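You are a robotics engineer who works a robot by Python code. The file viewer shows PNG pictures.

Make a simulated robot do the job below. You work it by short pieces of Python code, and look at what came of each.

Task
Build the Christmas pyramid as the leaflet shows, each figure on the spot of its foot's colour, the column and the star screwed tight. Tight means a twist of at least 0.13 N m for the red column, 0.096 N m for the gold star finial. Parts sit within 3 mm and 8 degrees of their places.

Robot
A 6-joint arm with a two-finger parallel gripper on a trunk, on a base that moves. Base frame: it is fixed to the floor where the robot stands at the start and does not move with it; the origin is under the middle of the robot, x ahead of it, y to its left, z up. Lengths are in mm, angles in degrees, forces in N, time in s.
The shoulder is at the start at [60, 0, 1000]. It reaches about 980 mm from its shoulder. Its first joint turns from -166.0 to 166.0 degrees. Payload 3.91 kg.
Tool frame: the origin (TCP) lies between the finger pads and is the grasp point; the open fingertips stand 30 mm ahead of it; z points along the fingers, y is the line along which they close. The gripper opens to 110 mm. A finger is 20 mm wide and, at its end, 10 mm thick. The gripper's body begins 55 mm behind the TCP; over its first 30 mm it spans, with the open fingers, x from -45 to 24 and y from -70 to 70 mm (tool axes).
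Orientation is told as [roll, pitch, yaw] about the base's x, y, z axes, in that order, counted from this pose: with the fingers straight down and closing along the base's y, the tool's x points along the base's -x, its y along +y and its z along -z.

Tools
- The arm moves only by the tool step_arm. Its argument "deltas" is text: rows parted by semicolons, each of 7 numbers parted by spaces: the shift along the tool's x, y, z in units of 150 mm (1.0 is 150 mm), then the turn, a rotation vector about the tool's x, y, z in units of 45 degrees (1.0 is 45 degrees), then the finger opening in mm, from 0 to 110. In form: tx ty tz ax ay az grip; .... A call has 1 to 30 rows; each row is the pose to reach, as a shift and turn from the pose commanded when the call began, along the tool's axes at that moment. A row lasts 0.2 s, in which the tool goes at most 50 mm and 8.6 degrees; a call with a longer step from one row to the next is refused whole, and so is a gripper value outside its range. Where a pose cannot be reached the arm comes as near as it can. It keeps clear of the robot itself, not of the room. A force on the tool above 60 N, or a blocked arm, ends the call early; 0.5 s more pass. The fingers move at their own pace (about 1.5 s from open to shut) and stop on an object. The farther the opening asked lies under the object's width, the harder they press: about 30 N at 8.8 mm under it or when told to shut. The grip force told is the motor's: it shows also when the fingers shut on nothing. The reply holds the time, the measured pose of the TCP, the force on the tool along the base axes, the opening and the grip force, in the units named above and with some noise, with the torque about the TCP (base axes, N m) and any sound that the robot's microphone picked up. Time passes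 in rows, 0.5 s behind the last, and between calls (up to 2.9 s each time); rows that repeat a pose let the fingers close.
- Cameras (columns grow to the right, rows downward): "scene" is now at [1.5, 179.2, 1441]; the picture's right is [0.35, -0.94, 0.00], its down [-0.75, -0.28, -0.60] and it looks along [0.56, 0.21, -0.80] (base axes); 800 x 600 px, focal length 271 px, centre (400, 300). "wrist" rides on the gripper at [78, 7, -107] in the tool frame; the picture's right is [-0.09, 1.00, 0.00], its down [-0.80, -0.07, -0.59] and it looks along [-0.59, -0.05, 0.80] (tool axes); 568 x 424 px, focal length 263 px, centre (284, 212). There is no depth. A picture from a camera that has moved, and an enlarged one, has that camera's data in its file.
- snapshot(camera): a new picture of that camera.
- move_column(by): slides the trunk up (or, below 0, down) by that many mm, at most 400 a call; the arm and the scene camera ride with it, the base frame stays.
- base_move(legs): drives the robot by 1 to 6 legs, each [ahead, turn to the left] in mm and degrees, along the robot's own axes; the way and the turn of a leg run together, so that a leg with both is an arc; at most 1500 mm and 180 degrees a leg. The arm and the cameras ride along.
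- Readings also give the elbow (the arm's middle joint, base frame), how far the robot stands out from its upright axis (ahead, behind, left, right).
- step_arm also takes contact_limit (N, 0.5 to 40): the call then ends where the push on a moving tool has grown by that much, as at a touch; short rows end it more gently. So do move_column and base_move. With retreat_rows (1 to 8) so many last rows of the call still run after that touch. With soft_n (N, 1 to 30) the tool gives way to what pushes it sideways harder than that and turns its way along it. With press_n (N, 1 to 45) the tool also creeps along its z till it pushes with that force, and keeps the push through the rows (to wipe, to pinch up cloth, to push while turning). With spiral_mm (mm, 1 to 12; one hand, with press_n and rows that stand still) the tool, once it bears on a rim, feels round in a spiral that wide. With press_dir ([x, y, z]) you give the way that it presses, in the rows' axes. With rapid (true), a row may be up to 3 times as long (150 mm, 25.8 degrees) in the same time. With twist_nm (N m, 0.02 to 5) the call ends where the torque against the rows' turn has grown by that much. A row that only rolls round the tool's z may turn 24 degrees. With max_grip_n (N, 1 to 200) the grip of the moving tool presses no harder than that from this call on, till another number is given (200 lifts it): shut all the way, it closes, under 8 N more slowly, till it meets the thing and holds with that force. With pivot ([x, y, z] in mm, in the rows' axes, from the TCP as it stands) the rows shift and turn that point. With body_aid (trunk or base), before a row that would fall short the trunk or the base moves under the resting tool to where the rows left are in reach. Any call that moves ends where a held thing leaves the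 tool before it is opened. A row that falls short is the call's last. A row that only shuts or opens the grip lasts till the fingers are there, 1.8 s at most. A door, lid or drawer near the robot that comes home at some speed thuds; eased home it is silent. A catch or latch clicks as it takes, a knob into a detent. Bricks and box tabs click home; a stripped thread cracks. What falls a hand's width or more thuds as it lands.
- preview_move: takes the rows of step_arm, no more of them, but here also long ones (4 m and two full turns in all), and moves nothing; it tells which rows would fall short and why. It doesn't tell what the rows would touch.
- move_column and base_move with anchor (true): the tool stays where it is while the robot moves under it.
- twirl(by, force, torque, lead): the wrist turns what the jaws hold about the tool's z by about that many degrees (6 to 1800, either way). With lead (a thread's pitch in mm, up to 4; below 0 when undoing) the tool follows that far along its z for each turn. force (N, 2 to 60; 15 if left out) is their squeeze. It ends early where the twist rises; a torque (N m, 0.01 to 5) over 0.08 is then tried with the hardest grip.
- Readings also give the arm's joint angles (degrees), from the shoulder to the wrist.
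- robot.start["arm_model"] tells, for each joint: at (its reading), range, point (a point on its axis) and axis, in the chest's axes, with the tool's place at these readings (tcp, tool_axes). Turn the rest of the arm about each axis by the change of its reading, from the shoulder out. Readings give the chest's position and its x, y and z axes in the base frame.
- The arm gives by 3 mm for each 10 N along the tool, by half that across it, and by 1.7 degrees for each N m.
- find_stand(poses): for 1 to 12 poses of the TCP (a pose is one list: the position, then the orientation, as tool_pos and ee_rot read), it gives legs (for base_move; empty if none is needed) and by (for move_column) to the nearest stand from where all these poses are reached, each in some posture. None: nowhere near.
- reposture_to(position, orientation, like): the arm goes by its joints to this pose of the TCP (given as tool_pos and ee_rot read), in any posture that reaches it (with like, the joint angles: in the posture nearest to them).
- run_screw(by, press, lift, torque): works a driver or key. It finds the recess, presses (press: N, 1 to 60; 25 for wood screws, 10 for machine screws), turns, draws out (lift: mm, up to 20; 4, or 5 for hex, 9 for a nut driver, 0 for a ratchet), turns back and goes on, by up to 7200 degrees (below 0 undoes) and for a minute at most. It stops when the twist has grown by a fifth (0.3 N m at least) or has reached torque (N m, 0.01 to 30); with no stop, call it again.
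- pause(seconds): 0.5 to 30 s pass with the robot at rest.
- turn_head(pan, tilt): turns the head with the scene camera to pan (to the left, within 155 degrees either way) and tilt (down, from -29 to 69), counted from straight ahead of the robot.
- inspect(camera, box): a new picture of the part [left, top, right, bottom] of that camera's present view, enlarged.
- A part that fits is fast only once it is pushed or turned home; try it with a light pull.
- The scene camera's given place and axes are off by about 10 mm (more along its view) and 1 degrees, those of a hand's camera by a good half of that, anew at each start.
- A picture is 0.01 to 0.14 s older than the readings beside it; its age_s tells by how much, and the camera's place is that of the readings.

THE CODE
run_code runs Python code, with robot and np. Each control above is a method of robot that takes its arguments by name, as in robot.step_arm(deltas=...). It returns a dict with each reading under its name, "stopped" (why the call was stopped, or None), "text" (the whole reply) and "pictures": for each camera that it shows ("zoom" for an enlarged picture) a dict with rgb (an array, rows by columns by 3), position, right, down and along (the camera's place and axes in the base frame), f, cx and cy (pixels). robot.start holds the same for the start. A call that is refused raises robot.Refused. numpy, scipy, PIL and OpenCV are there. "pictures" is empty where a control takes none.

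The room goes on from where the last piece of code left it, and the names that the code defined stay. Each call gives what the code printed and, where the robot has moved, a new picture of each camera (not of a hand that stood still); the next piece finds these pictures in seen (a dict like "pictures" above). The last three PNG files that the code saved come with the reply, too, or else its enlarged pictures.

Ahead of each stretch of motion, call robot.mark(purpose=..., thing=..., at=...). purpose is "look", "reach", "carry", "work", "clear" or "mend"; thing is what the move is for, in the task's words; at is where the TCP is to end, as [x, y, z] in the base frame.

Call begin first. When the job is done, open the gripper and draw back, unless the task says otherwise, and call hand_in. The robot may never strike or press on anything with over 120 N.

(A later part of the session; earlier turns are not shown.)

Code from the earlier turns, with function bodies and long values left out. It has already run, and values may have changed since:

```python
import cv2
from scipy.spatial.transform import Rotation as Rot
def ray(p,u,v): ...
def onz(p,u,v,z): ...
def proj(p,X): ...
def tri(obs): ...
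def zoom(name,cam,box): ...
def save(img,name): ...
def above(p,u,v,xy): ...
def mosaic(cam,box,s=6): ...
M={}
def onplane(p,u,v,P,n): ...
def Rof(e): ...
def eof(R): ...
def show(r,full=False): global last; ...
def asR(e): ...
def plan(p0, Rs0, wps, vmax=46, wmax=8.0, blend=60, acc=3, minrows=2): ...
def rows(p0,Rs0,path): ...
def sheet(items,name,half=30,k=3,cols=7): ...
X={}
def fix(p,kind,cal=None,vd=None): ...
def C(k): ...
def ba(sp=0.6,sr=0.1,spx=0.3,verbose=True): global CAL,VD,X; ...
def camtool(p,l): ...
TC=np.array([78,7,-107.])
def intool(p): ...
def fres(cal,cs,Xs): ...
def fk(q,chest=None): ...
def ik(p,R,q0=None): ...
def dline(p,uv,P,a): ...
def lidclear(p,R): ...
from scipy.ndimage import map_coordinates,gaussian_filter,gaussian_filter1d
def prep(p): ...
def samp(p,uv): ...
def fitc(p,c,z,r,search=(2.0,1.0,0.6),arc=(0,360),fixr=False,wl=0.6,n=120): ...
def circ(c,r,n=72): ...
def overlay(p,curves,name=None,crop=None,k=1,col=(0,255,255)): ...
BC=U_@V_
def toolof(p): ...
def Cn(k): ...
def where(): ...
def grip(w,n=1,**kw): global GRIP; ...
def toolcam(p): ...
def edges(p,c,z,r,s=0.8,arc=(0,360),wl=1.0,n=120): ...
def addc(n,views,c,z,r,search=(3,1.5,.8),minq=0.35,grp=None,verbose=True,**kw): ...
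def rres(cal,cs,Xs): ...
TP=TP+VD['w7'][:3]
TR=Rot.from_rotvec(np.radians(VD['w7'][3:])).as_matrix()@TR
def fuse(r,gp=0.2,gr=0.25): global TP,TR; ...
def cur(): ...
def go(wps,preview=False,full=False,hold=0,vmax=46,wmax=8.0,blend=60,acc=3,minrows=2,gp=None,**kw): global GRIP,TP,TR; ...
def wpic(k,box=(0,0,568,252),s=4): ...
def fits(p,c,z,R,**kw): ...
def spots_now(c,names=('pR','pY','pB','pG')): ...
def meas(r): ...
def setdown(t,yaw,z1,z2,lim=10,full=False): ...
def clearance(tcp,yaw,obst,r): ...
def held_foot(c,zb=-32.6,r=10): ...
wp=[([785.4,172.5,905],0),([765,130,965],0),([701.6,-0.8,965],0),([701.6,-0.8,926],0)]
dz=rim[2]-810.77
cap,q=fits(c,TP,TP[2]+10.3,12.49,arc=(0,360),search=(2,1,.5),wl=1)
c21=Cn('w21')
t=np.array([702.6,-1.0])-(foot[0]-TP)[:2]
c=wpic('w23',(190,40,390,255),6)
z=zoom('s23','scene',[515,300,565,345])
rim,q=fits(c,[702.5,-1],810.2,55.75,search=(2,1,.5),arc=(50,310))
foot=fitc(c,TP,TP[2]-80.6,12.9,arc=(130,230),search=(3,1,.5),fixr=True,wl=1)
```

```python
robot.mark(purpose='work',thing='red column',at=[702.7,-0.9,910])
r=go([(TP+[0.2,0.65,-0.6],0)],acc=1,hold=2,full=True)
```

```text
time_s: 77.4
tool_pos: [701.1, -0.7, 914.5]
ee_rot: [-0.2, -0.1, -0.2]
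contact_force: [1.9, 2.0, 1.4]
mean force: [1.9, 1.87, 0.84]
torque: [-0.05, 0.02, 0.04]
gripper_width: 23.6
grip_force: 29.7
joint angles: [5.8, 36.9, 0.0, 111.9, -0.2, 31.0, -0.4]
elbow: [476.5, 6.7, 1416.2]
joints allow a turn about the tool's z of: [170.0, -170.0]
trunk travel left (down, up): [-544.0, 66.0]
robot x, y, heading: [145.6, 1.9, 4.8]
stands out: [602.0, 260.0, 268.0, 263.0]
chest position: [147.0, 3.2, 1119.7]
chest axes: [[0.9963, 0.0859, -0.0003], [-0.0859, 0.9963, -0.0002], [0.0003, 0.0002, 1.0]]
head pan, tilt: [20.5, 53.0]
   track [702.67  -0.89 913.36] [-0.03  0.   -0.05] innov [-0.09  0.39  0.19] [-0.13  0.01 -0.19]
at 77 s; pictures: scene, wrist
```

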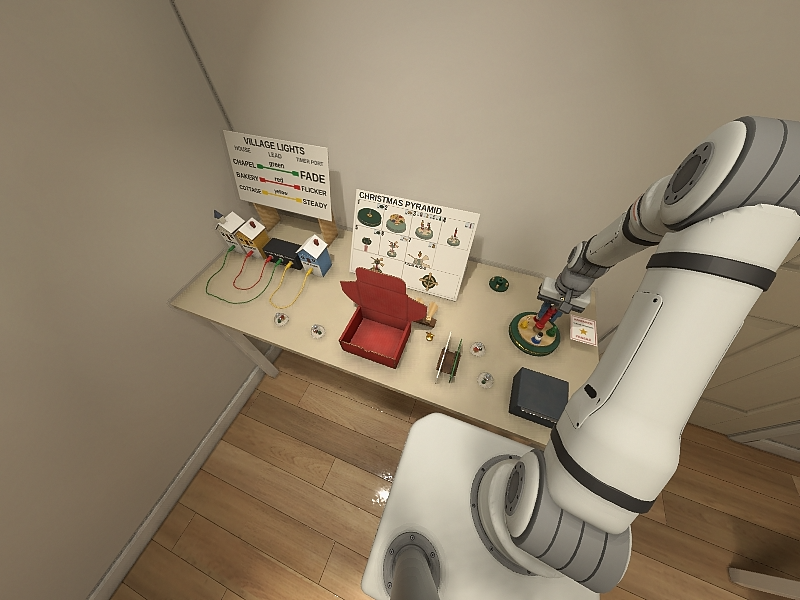

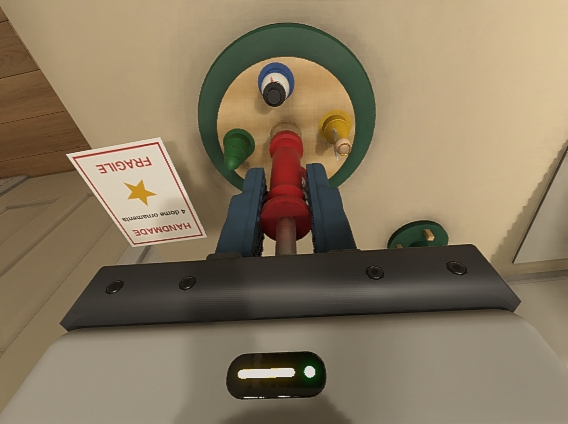

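```python
r=robot.twirl(by=720,force=15,torque=0.18,lead=1.0);show(r,True)
z=zoom('s24','scene',[515,300,565,345]);M['s24']=z;save(z['rgb'],'b.png')
```

```text
time_s: 123.8
tool_pos: [701.1, 0.0, 912.2]
ee_rot: [-0.6, -0.6, -0.8]
contact_force: [0.9, -0.1, 0.7]
mean force: [-0.22, -0.23, 0.14]
torque: [0.02, 0.0, 0.0]
gripper_width: 37.6
grip_force: 0.1
joint angles: [5.6, 36.9, 0.0, 112.4, -1.2, 30.2, 1.1]
elbow: [475.5, 3.7, 1415.2]
trunk travel left (down, up): [-544.0, 66.0]
robot x, y, heading: [145.6, 1.9, 4.8]
stands out: [599.0, 260.0, 268.0, 263.0]
chest position: [146.8, 3.1, 1119.7]
chest axes: [[0.9963, 0.0859, -0.0002], [-0.0859, 0.9963, 0.0], [0.0002, 0.0, 1.0]]
head pan, tilt: [20.5, 53.0]
fingers rolled: 720.0
strokes: 6
at 124 s; pictures: scene, wrist, b.png
```

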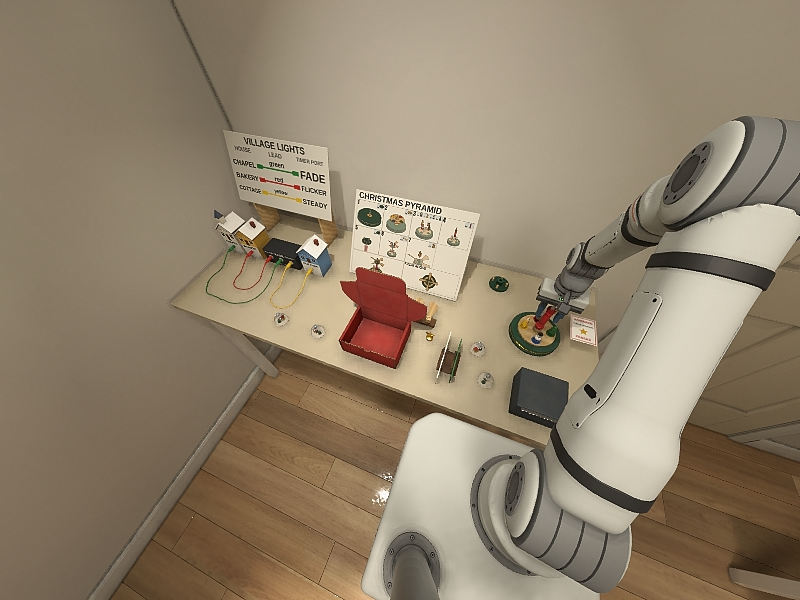

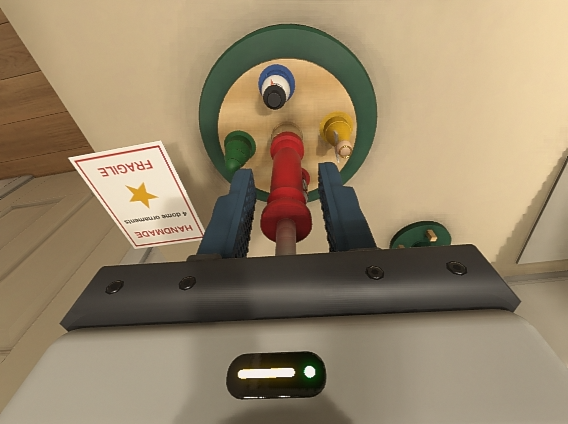

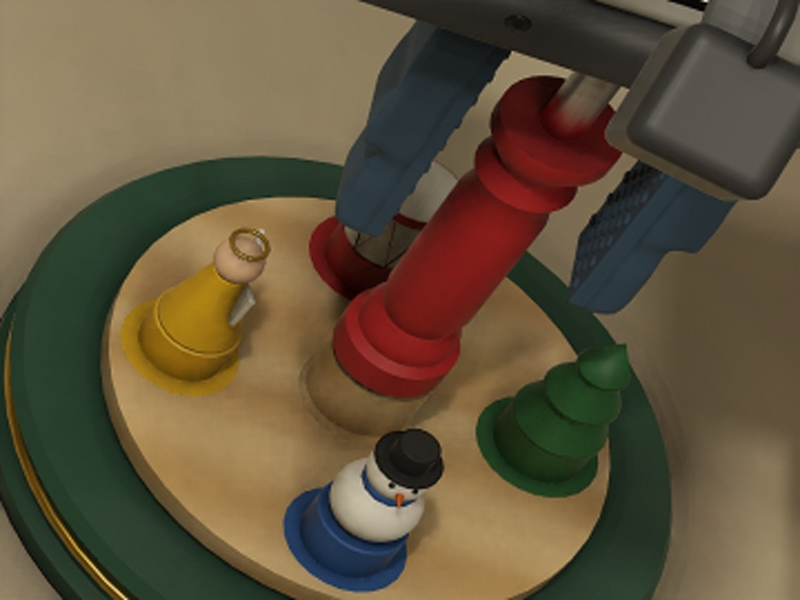

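```python
def resync(r):
    global TP,TR
    m,R=meas(r);R2=Rof(r['ee_rot']);TR=Rot.from_matrix([R,R2]).mean().as_matrix();TP=m;print('resync',TP,eof(TR))
resync(r);GRIP=r['gripper_width']
def colstate(k,z0):
    c=Cn(k);az=180+eof(M[k]['TR'])[2]
    rim,q=fits(c,[702,-1],810.77,55.75,search=(3,1.5,.5),arc=(az-130,az+130))
    cap,q2=fits(c,rim,z0,12.49,search=(3,1.5,.5),wl=1)
    print(k,'rim',rim,round(q,2),'cap',cap,round(q2,2),'cap height over disc',cap[2]-rim[2])
    return rim,cap
c=wpic('w24',(190,40,390,255),6);save(c['rgb'],'a.png')
colstate('w23',924);colstate('w24',922)
for k in ('s23','s24'):
    ck=Cn(k);print(k,'rim',fitc(ck,[702,-1],810.77,55.75,search=(3,1.5,.6),arc=(-90,60),fixr=True)[0],'foot',fitc(ck,[702,-1],832,12.9,arc=(100,220),search=(3,1.5,.6),fixr=True,wl=.3)[0],'cap',fitc(ck,[702,-1],923,12.49,arc=(100,260),search=(3,1.5,.6),fixr=True,wl=1)[0])
```

```text
resync [701.71   0.17 912.34] [-0.56 -0.52 -0.72]
w23 rim [701.84  -1.53 811.31] 0.88 cap [702.75  -1.55 924.3 ] 0.72 cap height over disc 112.98682463553905
w24 rim [702.96  -0.13 811.26] 0.9 cap [703.47   0.17 922.46] 0.85 cap height over disc 111.19918286967811
s23 rim [702.2   -1.13 810.77] foot [703.43  -1.17 832.  ] cap [699.01   0.67 923.  ]
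s24 rim [702.13  -1.18 810.77] foot [701.83  -0.77 832.  ] cap [702.15  -0.69 923.  ]
at 124 s; pictures: a.png
```

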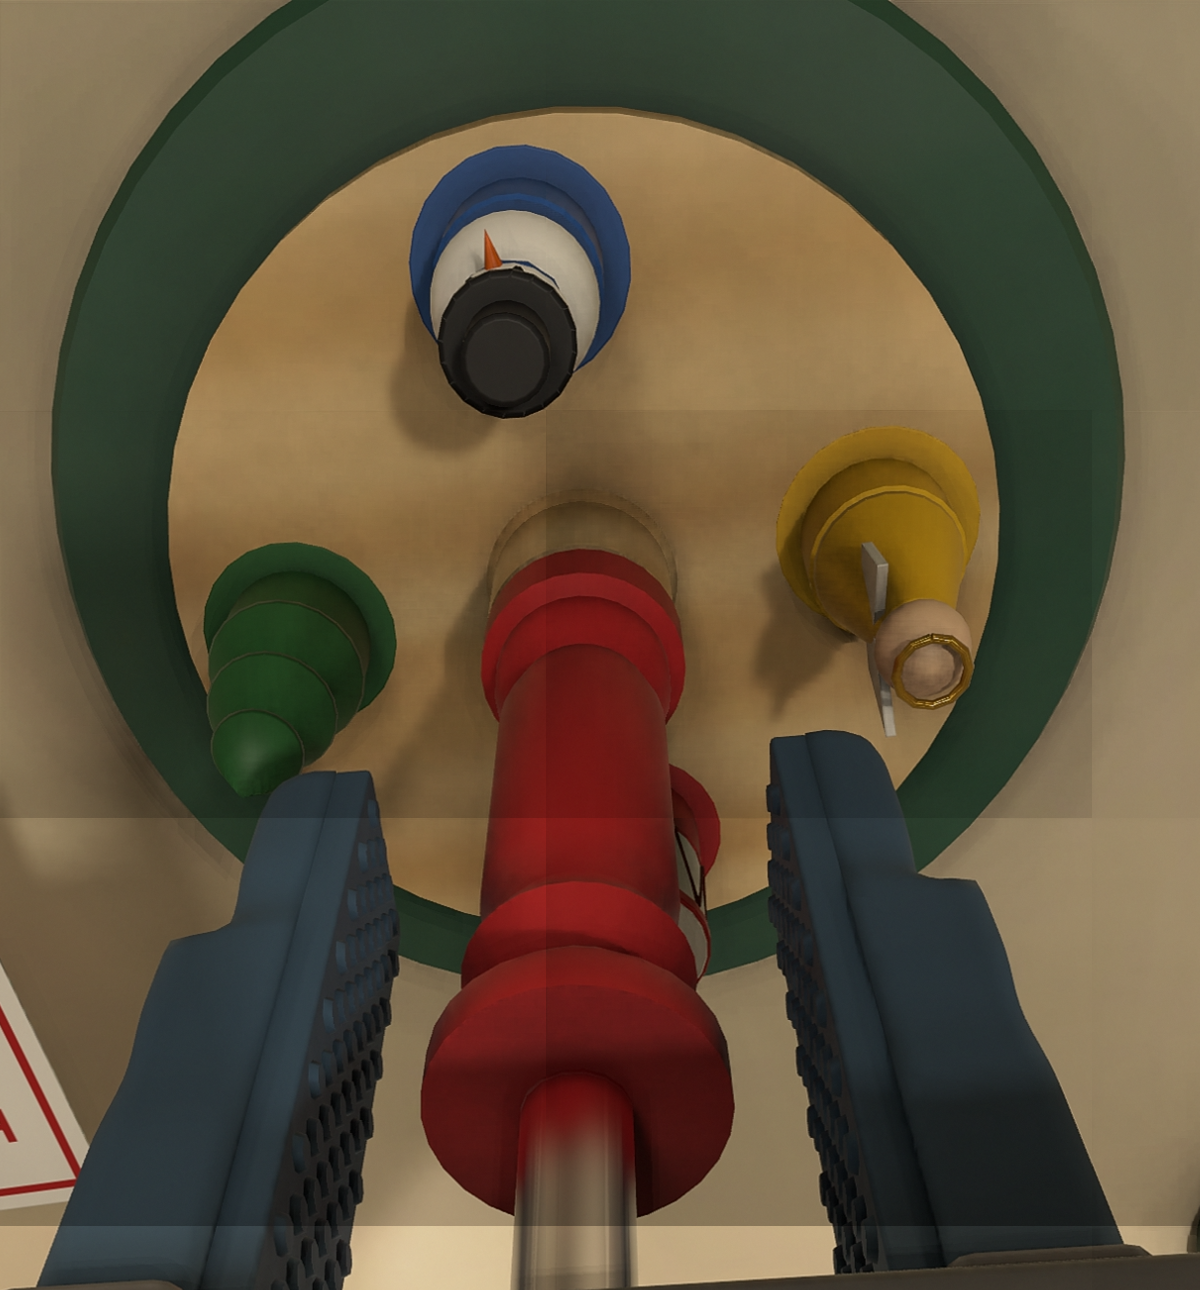

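```python
rim,cap=colstate('w24',922)
r=go([([cap[0]-0.1,cap[1],TP[2]],0,34)],acc=1,hold=1)
c=wpic('w25',(190,40,390,255),6);rim,cap=colstate('w25',922);print(cap-TP)
if np.hypot(*(cap-TP)[:2])<1.0:
    r=robot.twirl(by=1080,force=15,torque=0.18,lead=1.0);show(r,True);resync(r);GRIP=r['gripper_width']
    c=wpic('w26',(190,40,390,255),6);save(c['rgb'],'a.png');colstate('w26',921)
    z=zoom('s26','scene',[515,300,565,345]);M['s26']=z;save(z['rgb'],'b.png')
```

```text
w24 rim [702.96  -0.13 811.26] 0.9 cap [703.47   0.17 922.46] 0.85 cap height over disc 111.19918286967811
t 124.6 pos [701.1, -0.4, 913.2] rot [-0.1, -0.2, -0.3] F [-0.5, 0.0, -0.3] T [0.01, 0.0, -0.01] w 33.2 gf 0.0 stopped None
   track [703.37   0.17 912.34] [-0.05 -0.05 -0.03] innov [-0.98 -0.46  0.67] [-0.19 -0.21 -0.1 ]
w25 rim [702.95  -0.12 811.12] 0.93 cap [695.96   0.54 930.28] 0.32 cap height over disc 119.16122729146764
[-7.41  0.37 17.94]
at 125 s; pictures: scene, wrist, 493_zoom.png, 494_zoom.png, 495_zoom.png
```

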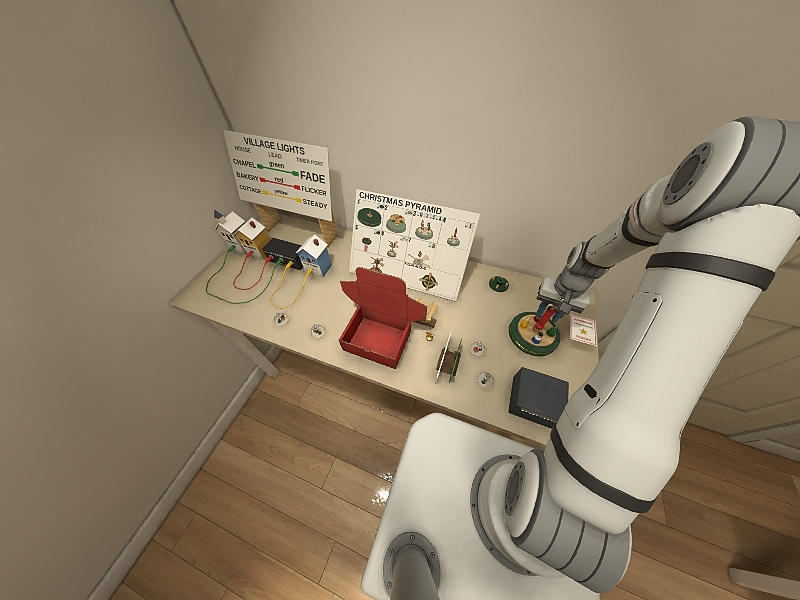

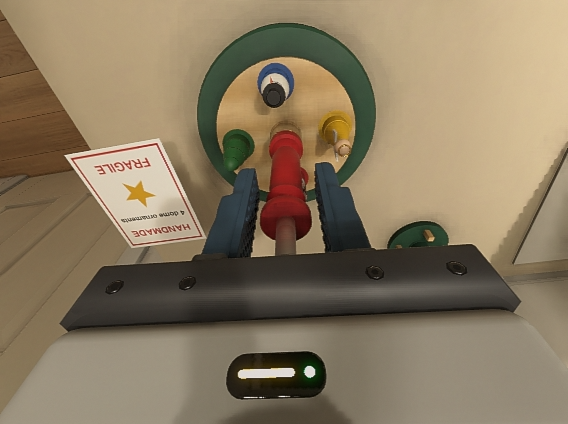

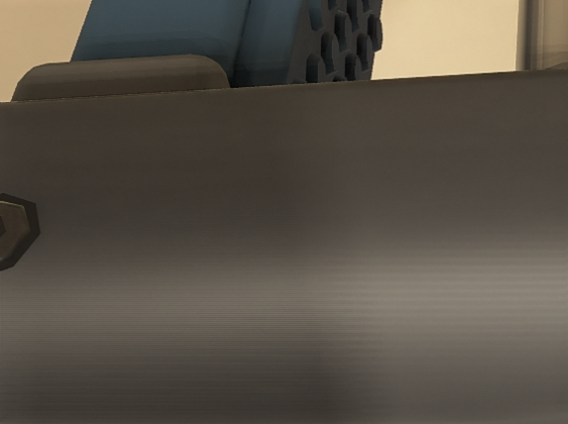

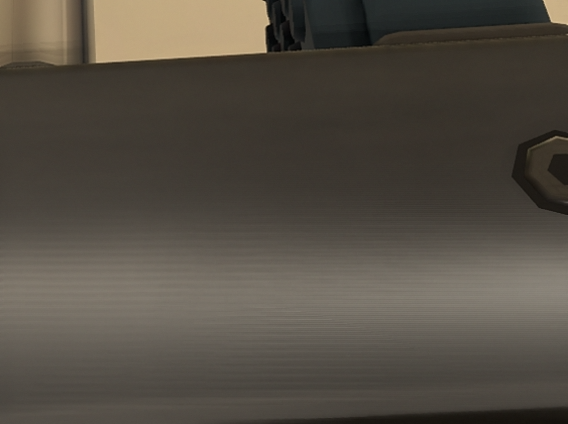

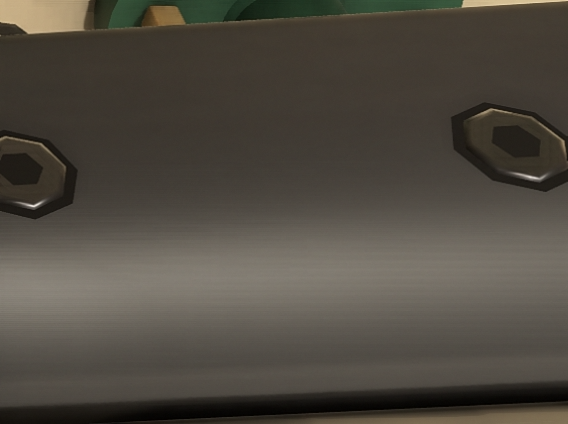

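```python
def colstate(k,z0):
    c=Cn(k);az=180+eof(M[k]['TR'])[2]
    rim,q=fits(c,[702.5,-.5],811,55.75,search=(3,1.5,.5),arc=(az-130,az+130))
    best=None
    for dx in (-1,0,1):
        cap,q2=fits(c,rim+[dx,0,0],z0,12.49,search=(1.5,.8,.4),wl=1,arc=(az+75,az+285))
        if best is None or q2>best[1]: best=(cap,q2)
    cap,q2=best
    print(k,'rim',rim,round(q,2),'cap',cap,round(q2,2),'cap height over disc',cap[2]-rim[2])
    return rim,cap
rim,cap=colstate('w25',922.3);print(cap-TP)
if np.hypot(*(cap-TP)[:2])<1.0:
    r=robot.twirl(by=1080,force=15,torque=0.18,lead=1.0);show(r,True);resync(r);GRIP=r['gripper_width']
    c=wpic('w26',(190,40,390,255),6);save(c['rgb'],'a.png');colstate('w26',921)
    z=zoom('s26','scene',[515,300,565,345]);M['s26']=z;save(z['rgb'],'b.png')
```

```text
w25 rim [702.95  -0.12 811.12] 0.93 cap [704.02   0.03 922.14] 0.87 cap height over disc 111.02017195791723
[ 0.65 -0.14  9.8 ]
time_s: 191.2
tool_pos: [699.5, -0.5, 909.2]
ee_rot: [-0.3, -0.6, -150.2]
contact_force: [0.0, 0.8, -1.4]
mean force: [-0.11, 0.02, 0.42]
torque: [0.0, -0.03, -0.01]
gripper_width: 37.5
grip_force: 0.0
joint angles: [5.9, 37.6, 0.0, 111.7, -0.2, 31.3, 149.4]
elbow: [481.0, 5.0, 1414.5]
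trunk travel left (down, up): [-544.0, 66.0]
robot x, y, heading: [145.6, 1.9, 4.8]
stands out: [651.0, 260.0, 268.0, 263.0]
chest position: [146.8, 3.1, 1119.7]
chest axes: [[0.9963, 0.0859, -0.0002], [-0.0859, 0.9963, 0.0], [0.0002, 0.0, 1.0]]
head pan, tilt: [20.5, 53.0]
fingers rolled: 1050.0
strokes: 7
resync [698.81  -0.46 908.88] [  -0.28   -0.6  -150.16]
w26 rim [698.12  -0.87 811.18] 0.85 cap [697.94  -0.89 921.21] 0.86 cap height over disc 110.02877218626361
at 191 s; pictures: scene, wrist, a.png, b.png
```

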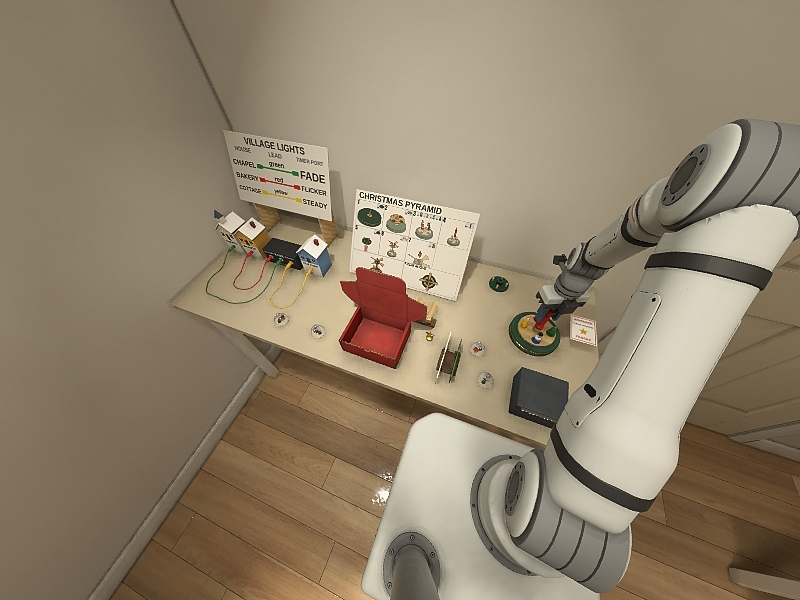

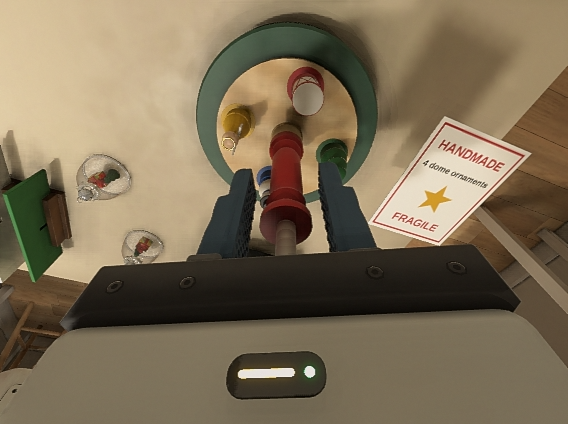

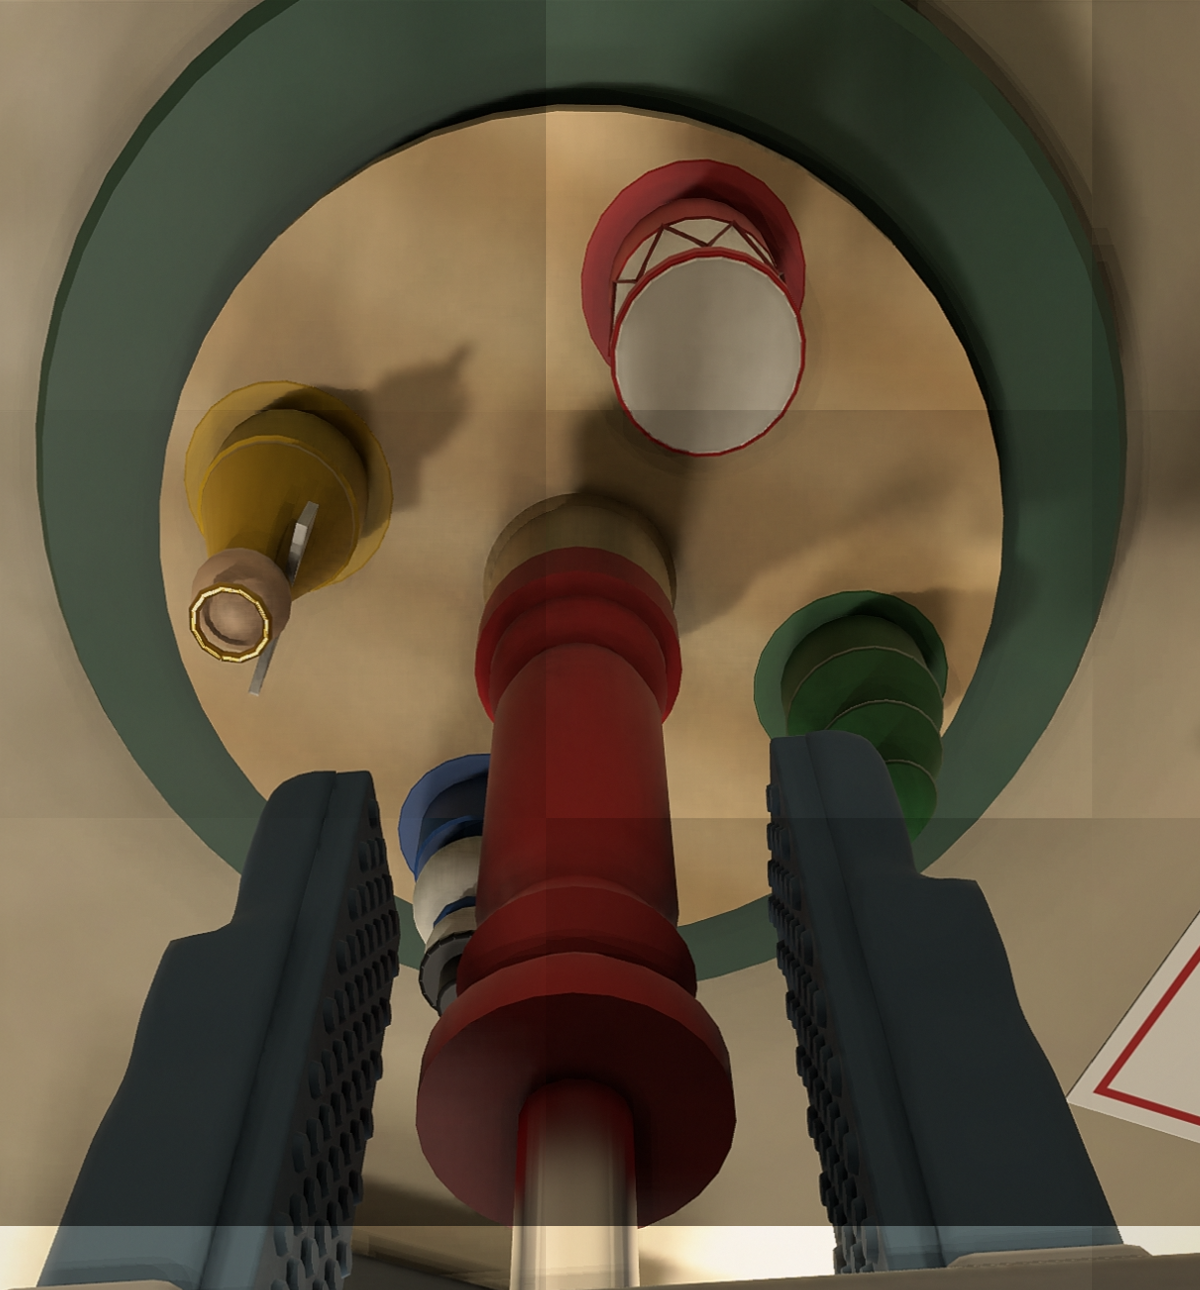

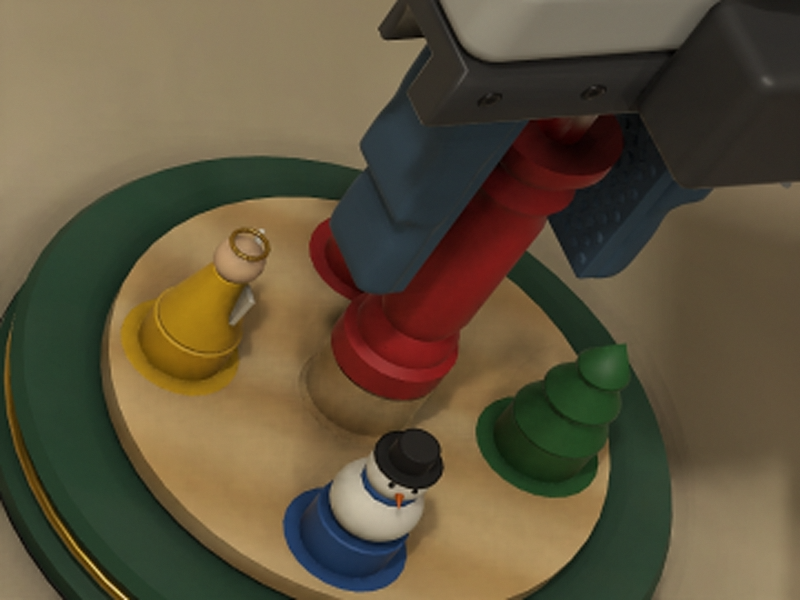

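```python
print({k:v for k,v in r.items() if k not in ('pictures','text')})
def shift(a,b,box):
    l,t,r_,bt=box
    A=cv2.cvtColor(M[a]['rgb'],cv2.COLOR_RGB2LAB).astype(np.float32);B=cv2.cvtColor(M[b]['rgb'],cv2.COLOR_RGB2LAB).astype(np.float32)
    A=gaussian_filter(A[...,1]+0.5*A[...,0],1.5);B=gaussian_filter(B[...,1]+0.5*B[...,0],1.5)
    W=np.array([[1,0,l],[0,1,t]],np.float32)
    cc,W=cv2.findTransformECC(A[t:bt,l:r_].copy(),B,W,cv2.MOTION_TRANSLATION,(3,200,1e-6))
    return np.round([W[0,2]-l,W[1,2]-t,cc],2)
for a,b in (('s23','s24'),('s24','s26')):
    print(a,b,'foot',shift(a,b,(345,330,470,402)),'shaft/ring',shift(a,b,(490,190,545,290)),'angel',shift(a,b,(120,220,280,400)),'snow',shift(a,b,(280,430,450,595)),'base',shift(a,b,(0,330,110,590)))
ck=Cn('s24');print('px per mm down',proj(ck,[692,0,835])-proj(ck,[692,0,836]))
d=np.abs(M['s24']['rgb'].astype(int)-M['s26']['rgb'].astype(int))*5
save(np.clip(d,0,255),'a.png')
```

```text
{'stopped': None, 'time_s': 191.2, 'tool_pos': [699.5, -0.5, 909.2], 'ee_rot': [-0.3, -0.6, -150.2], 'contact_force': [0.0, 0.8, -1.4], 'mean force': [-0.11, 0.02, 0.42], 'torque': [0.0, -0.03, -0.01], 'gripper_width': 37.5, 'grip_force': 0.0, 'joint angles': [5.9, 37.6, 0.0, 111.7, -0.2, 31.3, 149.4], 'elbow': [481.0, 5.0, 1414.5], 'trunk travel left (down, up)': [-544.0, 66.0], 'robot x, y, heading': [145.6, 1.9, 4.8], 'stands out': [651.0, 260.0, 268.0, 263.0], 'chest position': [146.8, 3.1, 1119.7], 'chest axes': [[0.9963, 0.0859, -0.0002], [-0.0859, 0.9963, 0.0], [0.0002, 0.0, 1.0]], 'head pan, tilt': [20.5, 53.0], 'fingers rolled': 1050.0, 'strokes': 7}
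s23 s24 foot [-5.03  3.31  0.98] shaft/ring [-2.62  0.94  0.97] angel [-1.28 -0.47  1.  ] snow [-1.47 -0.69  1.  ] base [-1.12 -0.42  0.98]
s24 s26 foot [-1.04  2.71  0.91] shaft/ring [3.61 2.84 0.87] angel [ 0.13 -0.24  1.  ] snow [-0.22 -0.23  1.  ] base [-0.03 -0.21  1.  ]
px per mm down [-1.74  2.25]
at 191 s; pictures: a.png
```

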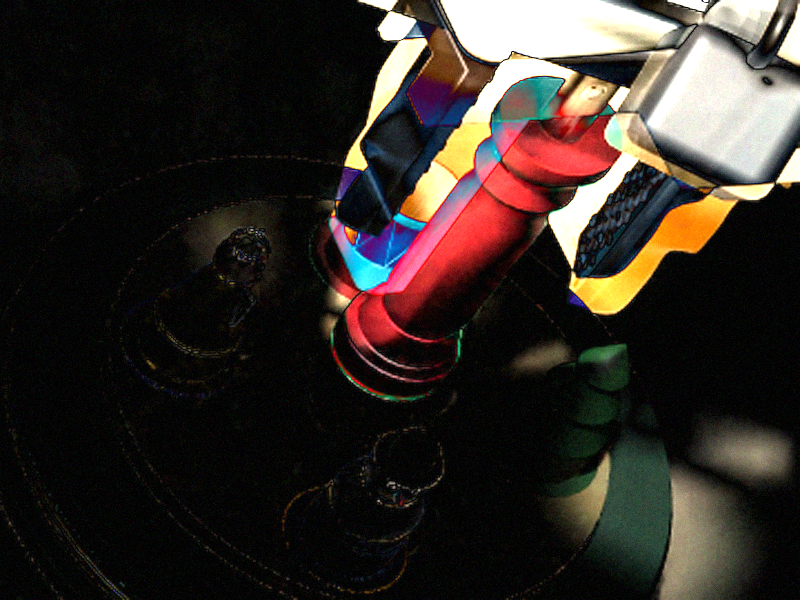

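```python
TCW=TC+[0.9,0,0];TCR=np.array([77.0,6.8,-106.9])
def meas(r):
    p=robot.snapshot(camera='wrist')['pictures']['wrist'];_,R=toolof(p)
    return (np.array(p['position'])-R@TCR+np.array(r['tool_pos']))/2,R
def wpic(k,box=(0,0,568,252),s=4):
    p=mosaic('wrist',list(box),s);p['raw']={a:p[a] for a in ('position','right','down','along')}
    B=TR@BC;p.update(position=TP+TR@TCW,right=B[:,0],down=B[:,1],along=B[:,2]);p['TP']=TP.copy();p['TR']=TR.copy();M[k]=p;return Cn(k)
def colstate(k,z0,c0=(700.5,-.5)):
    c=Cn(k);az=180+eof(M[k]['TR'])[2]
    rim,q=fits(c,c0,811,55.75,search=(3,1.5,.5),arc=(az-130,az+130))
    best=None
    for dx in (-1,0,1):
        cap,q2=fits(c,rim+[dx,0,0],z0,12.49,search=(1.5,.8,.4),wl=1,arc=(az+75,az+285))
        if best is None or q2>best[1]: best=(cap,q2)
    cap,q2=best
    print(k,'rim',rim,round(q,2),'cap',cap,round(q2,2),'cap height over disc',cap[2]-rim[2])
    return rim,cap
resync(r)
c=wpic('w26',(190,40,390,255),6);rim,cap=colstate('w26',921);print(cap-TP)
robot.mark(purpose='work',thing='red column',at=[cap[0],cap[1],911])
r=go([([cap[0],cap[1],TP[2]+1],-75,36),([cap[0],cap[1],911],0,32)],wmax=8.4,acc=2)
c=wpic('w27',(190,40,390,255),6);rim,cap=colstate('w27',921);print(cap-TP)
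```

```text
resync [699.72  -0.05 908.92] [  -0.28   -0.6  -150.16]
w26 rim [699.81  -0.01 811.2 ] 0.84 cap [699.65  -0.02 921.25] 0.82 cap height over disc 110.04142035793029
[-0.08  0.03 12.33]
t 195.4 pos [698.8, -0.2, 912.6] rot [0.1, -0.2, 0.0] F [-0.1, 0.3, -0.9] T [-0.01, 0.0, 0.0] w 32.5 gf 0.1 stopped None
   track [699.65  -0.02 911.  ] [ 0.08 -0.03  0.02] innov [-1.12  0.3   1.32] [ 0.34 -0.13  0.09]
w27 rim [699.88   0.16 809.65] 0.9 cap [700.97   0.77 919.78] 0.9 cap height over disc 110.12260243185347
[1.32 0.79 8.78]
at 195 s; pictures: scene, wrist, 537_zoom.png, 538_zoom.png, 539_zoom.png
```

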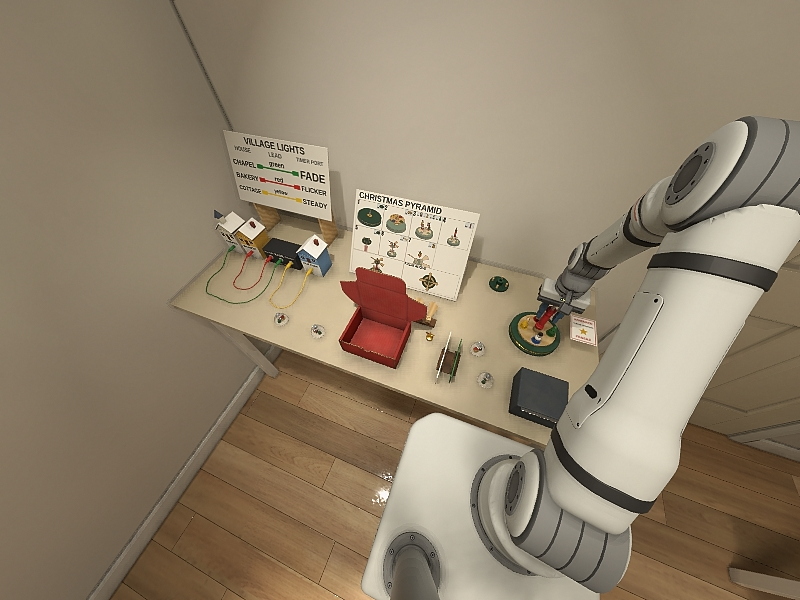

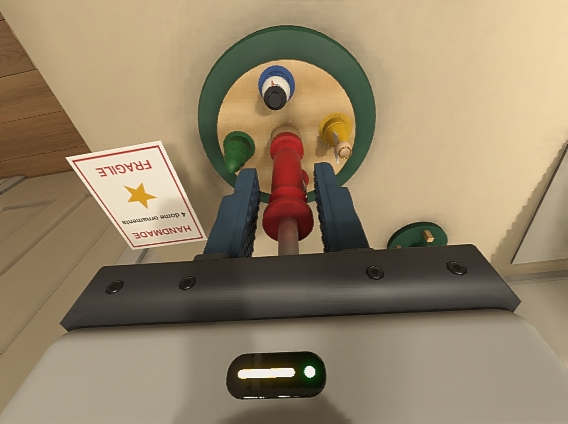

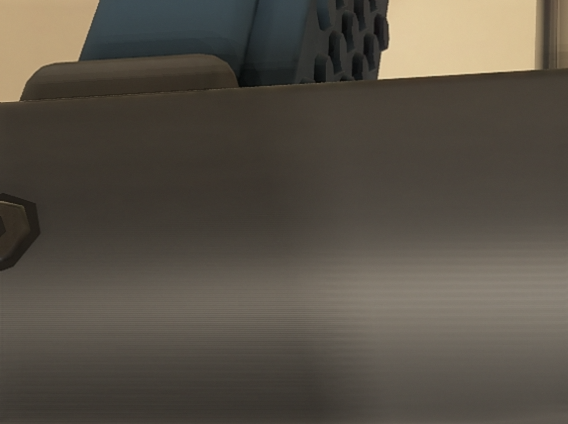

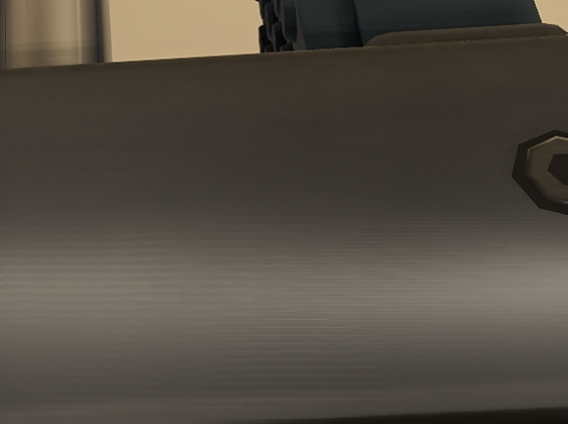

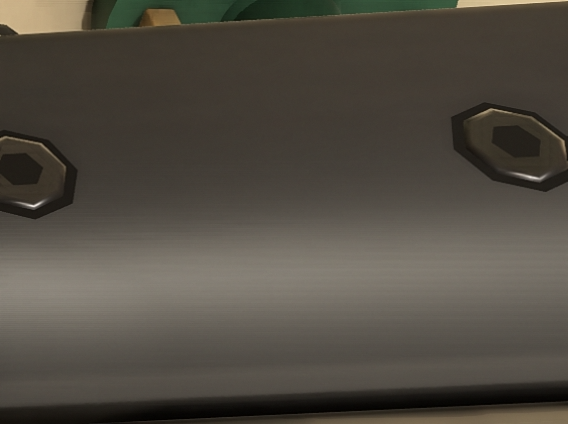

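```python
r=go([(TP+[1.0,0.8,0],0,28)],acc=1,minrows=1)
r=grip(10,n=2)
r=go([(TP,-12)],wmax=1.0,acc=1,twist_nm=0.17,full=True)
```

```text
t 196.1 pos [701.1, 2.2, 912.1] rot [0.1, -0.2, 0.0] F [0.2, 0.7, 0.2] T [0.0, -0.02, -0.03] w 27.6 gf 0.1 stopped None
   track [700.65   0.78 911.  ] [ 0.04 -0.06  0.02] innov [0.42 0.75 0.84] [ 0.18 -0.23  0.09]
t 197.1 pos [700.1, -0.4, 913.4] rot [0.1, -0.2, 0.0] F [-0.3, -2.5, 0.1] T [0.01, 0.01, 0.0] w 23.2 gf 29.7 stopped None
time_s: 198.0
tool_pos: [700.3, -0.6, 913.3]
ee_rot: [0.1, -0.6, -0.8]
contact_force: [0.5, 0.4, 0.9]
torque: [-0.02, 0.03, -0.14]
gripper_width: 23.3
grip_force: 29.8
joint angles: [5.9, 36.9, 0.0, 112.3, 0.2, 30.2, -0.4]
elbow: [474.2, 0.1, 1417.5]
joints allow a turn about the tool's z of: [170.0, -170.0]
trunk travel left (down, up): [-544.0, 66.0]
robot x, y, heading: [145.6, 1.9, 4.8]
stands out: [600.0, 260.0, 268.0, 263.0]
chest position: [146.8, 3.0, 1119.7]
chest axes: [[0.9963, 0.0859, -0.0002], [-0.0859, 0.9963, 0.0], [0.0002, 0.0, 1.0]]
head pan, tilt: [20.5, 53.0]
stopped in row 3: the torque grew by the amount asked; the commanded pose is now the measured one
   stopped at [700.65   0.78 911.  ] measured [700.31  -0.25 912.74]
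at 198 s; pictures: scene, wrist
```

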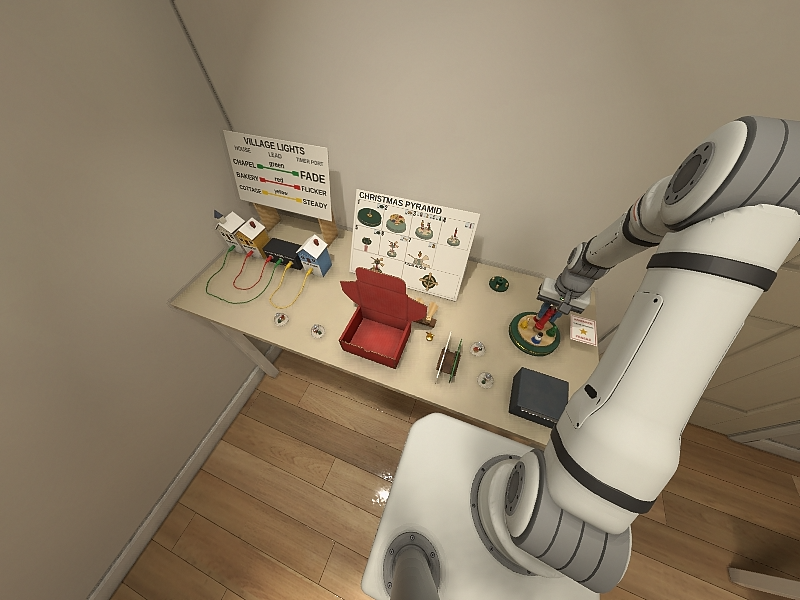

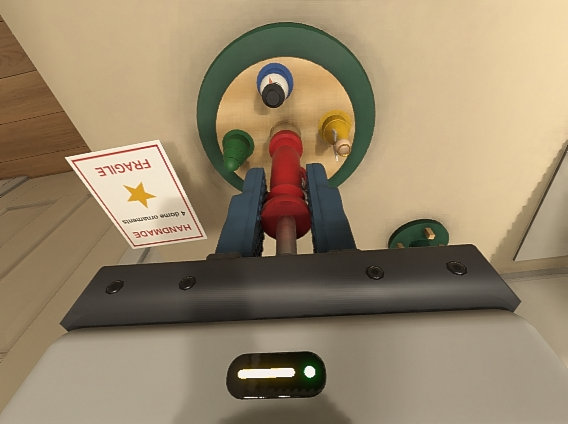

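```python
resync(r)
def twist(deg,g):
    r=robot.step_arm(deltas='0 0 0 0 0 %.5f %.1f'%(deg/45,g));show(r)
    if 'sound' in r['text'] or 'heard' in r['text']: print(r['text'])
    return r
tot=0
for i in range(5):
    r=twist(0.5,10);tot+=0.5
    if r['torque'][2]>=0.18: break
print(tot)
```

```text
resync [700.31  -0.25 912.74] [ 0.12 -0.6  -0.75]
t 198.4 pos [700.3, -0.5, 913.3] rot [0.1, -0.6, -0.8] F [-0.1, 0.2, 0.9] T [0.01, 0.01, -0.02] w 23.0 gf 30.3 stopped None
t 198.7 pos [700.3, -0.5, 913.3] rot [0.1, -0.6, -0.9] F [-1.3, -0.1, 1.2] T [0.0, 0.0, 0.19] w 23.0 gf 30.2 stopped None
1.0
at 199 s; pictures: scene, wrist
```

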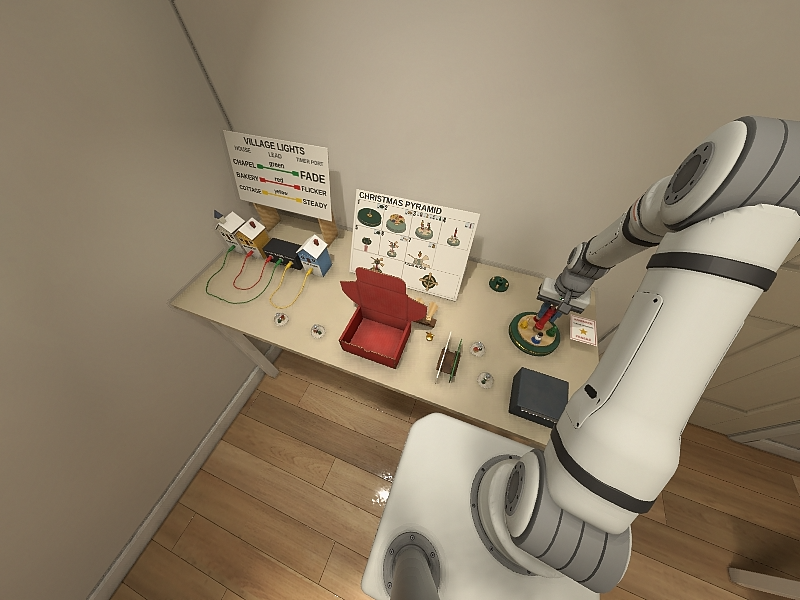

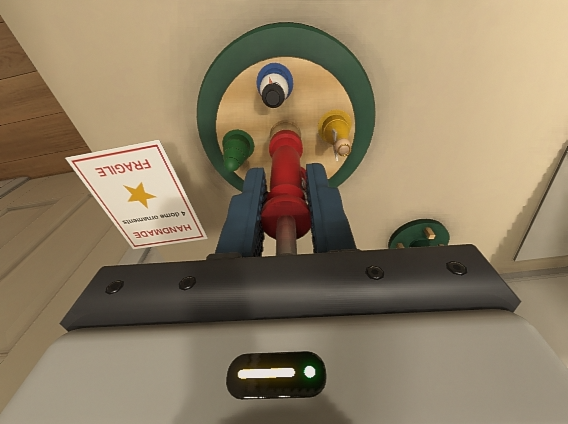

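```python
r=robot.pause(seconds=0.6);show(r)
c7=C('w7')
hb,rb,q=fitc(c7,X['hubh'],802.6,11,search=(2,1,.5),wl=1.5);print('boss',hb,rb,q)
for zz in (783,784,785,786):print(zz,fitc(c7,hb,zz,36,arc=(-100,90),search=(4,2,.6)))
pe={}
for n,a,b in (('a',(1146,366),(568,463)),('b',(1365,420),None),('c',(1238,646),(579,649)),('d',(1038,603),(439,615))):
    if b:
        P,e=tri([(c7,a[0]+500,a[1]),(C('w5'),b[0]+1600,b[1]+150)]);d=P-hb;print(n,P,e,np.hypot(*d[:2]),np.degrees(np.arctan2(d[1],d[0])))
c20=Cn('w20');h20=fitc(c20,[865.6,147.7],802.6,4.9,search=(1.5,.6))[0]
for uv in ((1064,699),(1155,785),(1063,853)):
    d=onz(c20,*uv,798)-h20;print(np.hypot(*d[:2]),np.degrees(np.arctan2(d[1],d[0])))
```

```text
t 199.3 pos [700.3, -0.5, 913.3] rot [0.2, -0.6, -0.9] F [0.2, -0.1, 0.7] T [0.01, -0.05, 0.18] w 23.0 gf 30.6 stopped None
boss [863.98 147.67 802.6 ] 10.903800990965403 0.9666666666666667
783 (array([864.62, 147.66, 783.  ]), np.float64(36.03551108680444), 0.6666666666666666)
784 (array([864.05, 147.51, 784.  ]), np.float64(35.8510035721292), 0.675)
785 (array([863.52, 147.34, 785.  ]), np.float64(35.63928146272244), 0.675)
786 (array([862.95, 147.18, 786.  ]), np.float64(35.44616810431848), 0.6666666666666666)
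a [838.79 151.46 798.53] [0.1, 0.1] 25.48022696444313 171.4447267579929
c [889.82 144.36 798.94] [0.22, 0.22] 26.045761970058653 -7.298474731136049
d [861.73 122.85 798.01] [0.28, 0.28] 24.919616737411484 -95.18905903257235
24.528728569229525 172.12535027923153
25.464865704750977 79.81864220100528
25.950759661898864 -7.724137127790985
at 199 s; pictures: scene, wrist
```

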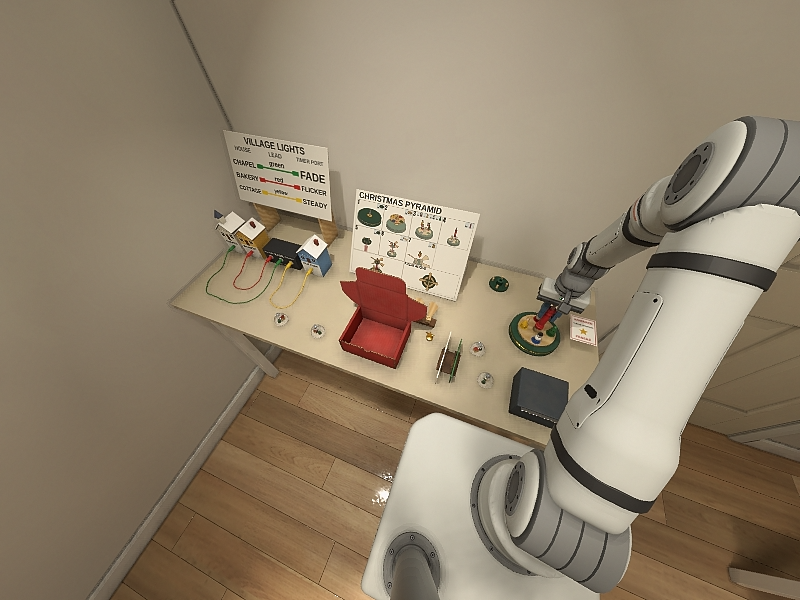

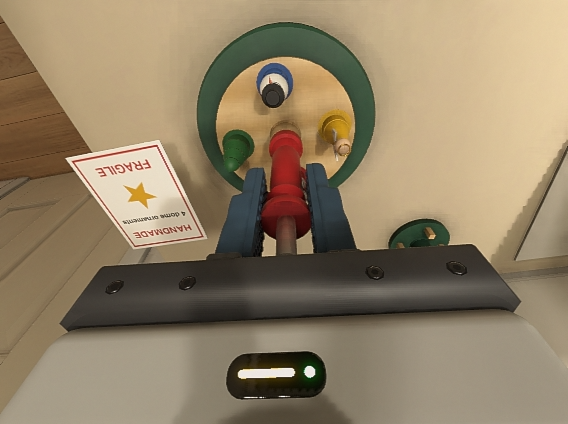

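```python
TR=Rot.from_euler('z',-0.7,degrees=True).as_matrix()@TR
robot.mark(purpose='clear',thing='red column',at=[700.3,-0.3,1000])
grip(38)
robot.mark(purpose='reach',thing='green hub',at=[862.5,148,817])
r=go([([TP[0],TP[1],1008],0,38),([790,85,985],22,38),([862.5,148,900],37.5,36),([862.5,148,846],37.5,36)],blend=[18,50,35],vmax=40,gp=0.3)
c=wpic('w28',(190,50,390,250),6);save(c['rgb'],'a.png')
```

```text
t 200.0 pos [700.5, -0.5, 913.1] rot [0.1, -0.5, -1.3] F [-0.8, 0.3, 0.3] T [-0.01, -0.01, 0.02] w 38.4 gf 0.0 stopped None
t 203.0 pos [862.6, 148.6, 844.0] rot [-0.1, 0.1, 37.1] F [0.1, 0.1, -0.1] T [0.03, 0.01, -0.01] w 36.3 gf 0.0 stopped None
   track [862.56 147.96 845.23] [-0.01  0.03 37.46] innov [ 0.21 -0.12 -2.57] [-0.09  0.06 -0.14]
at 203 s; pictures: scene, wrist, a.png
```

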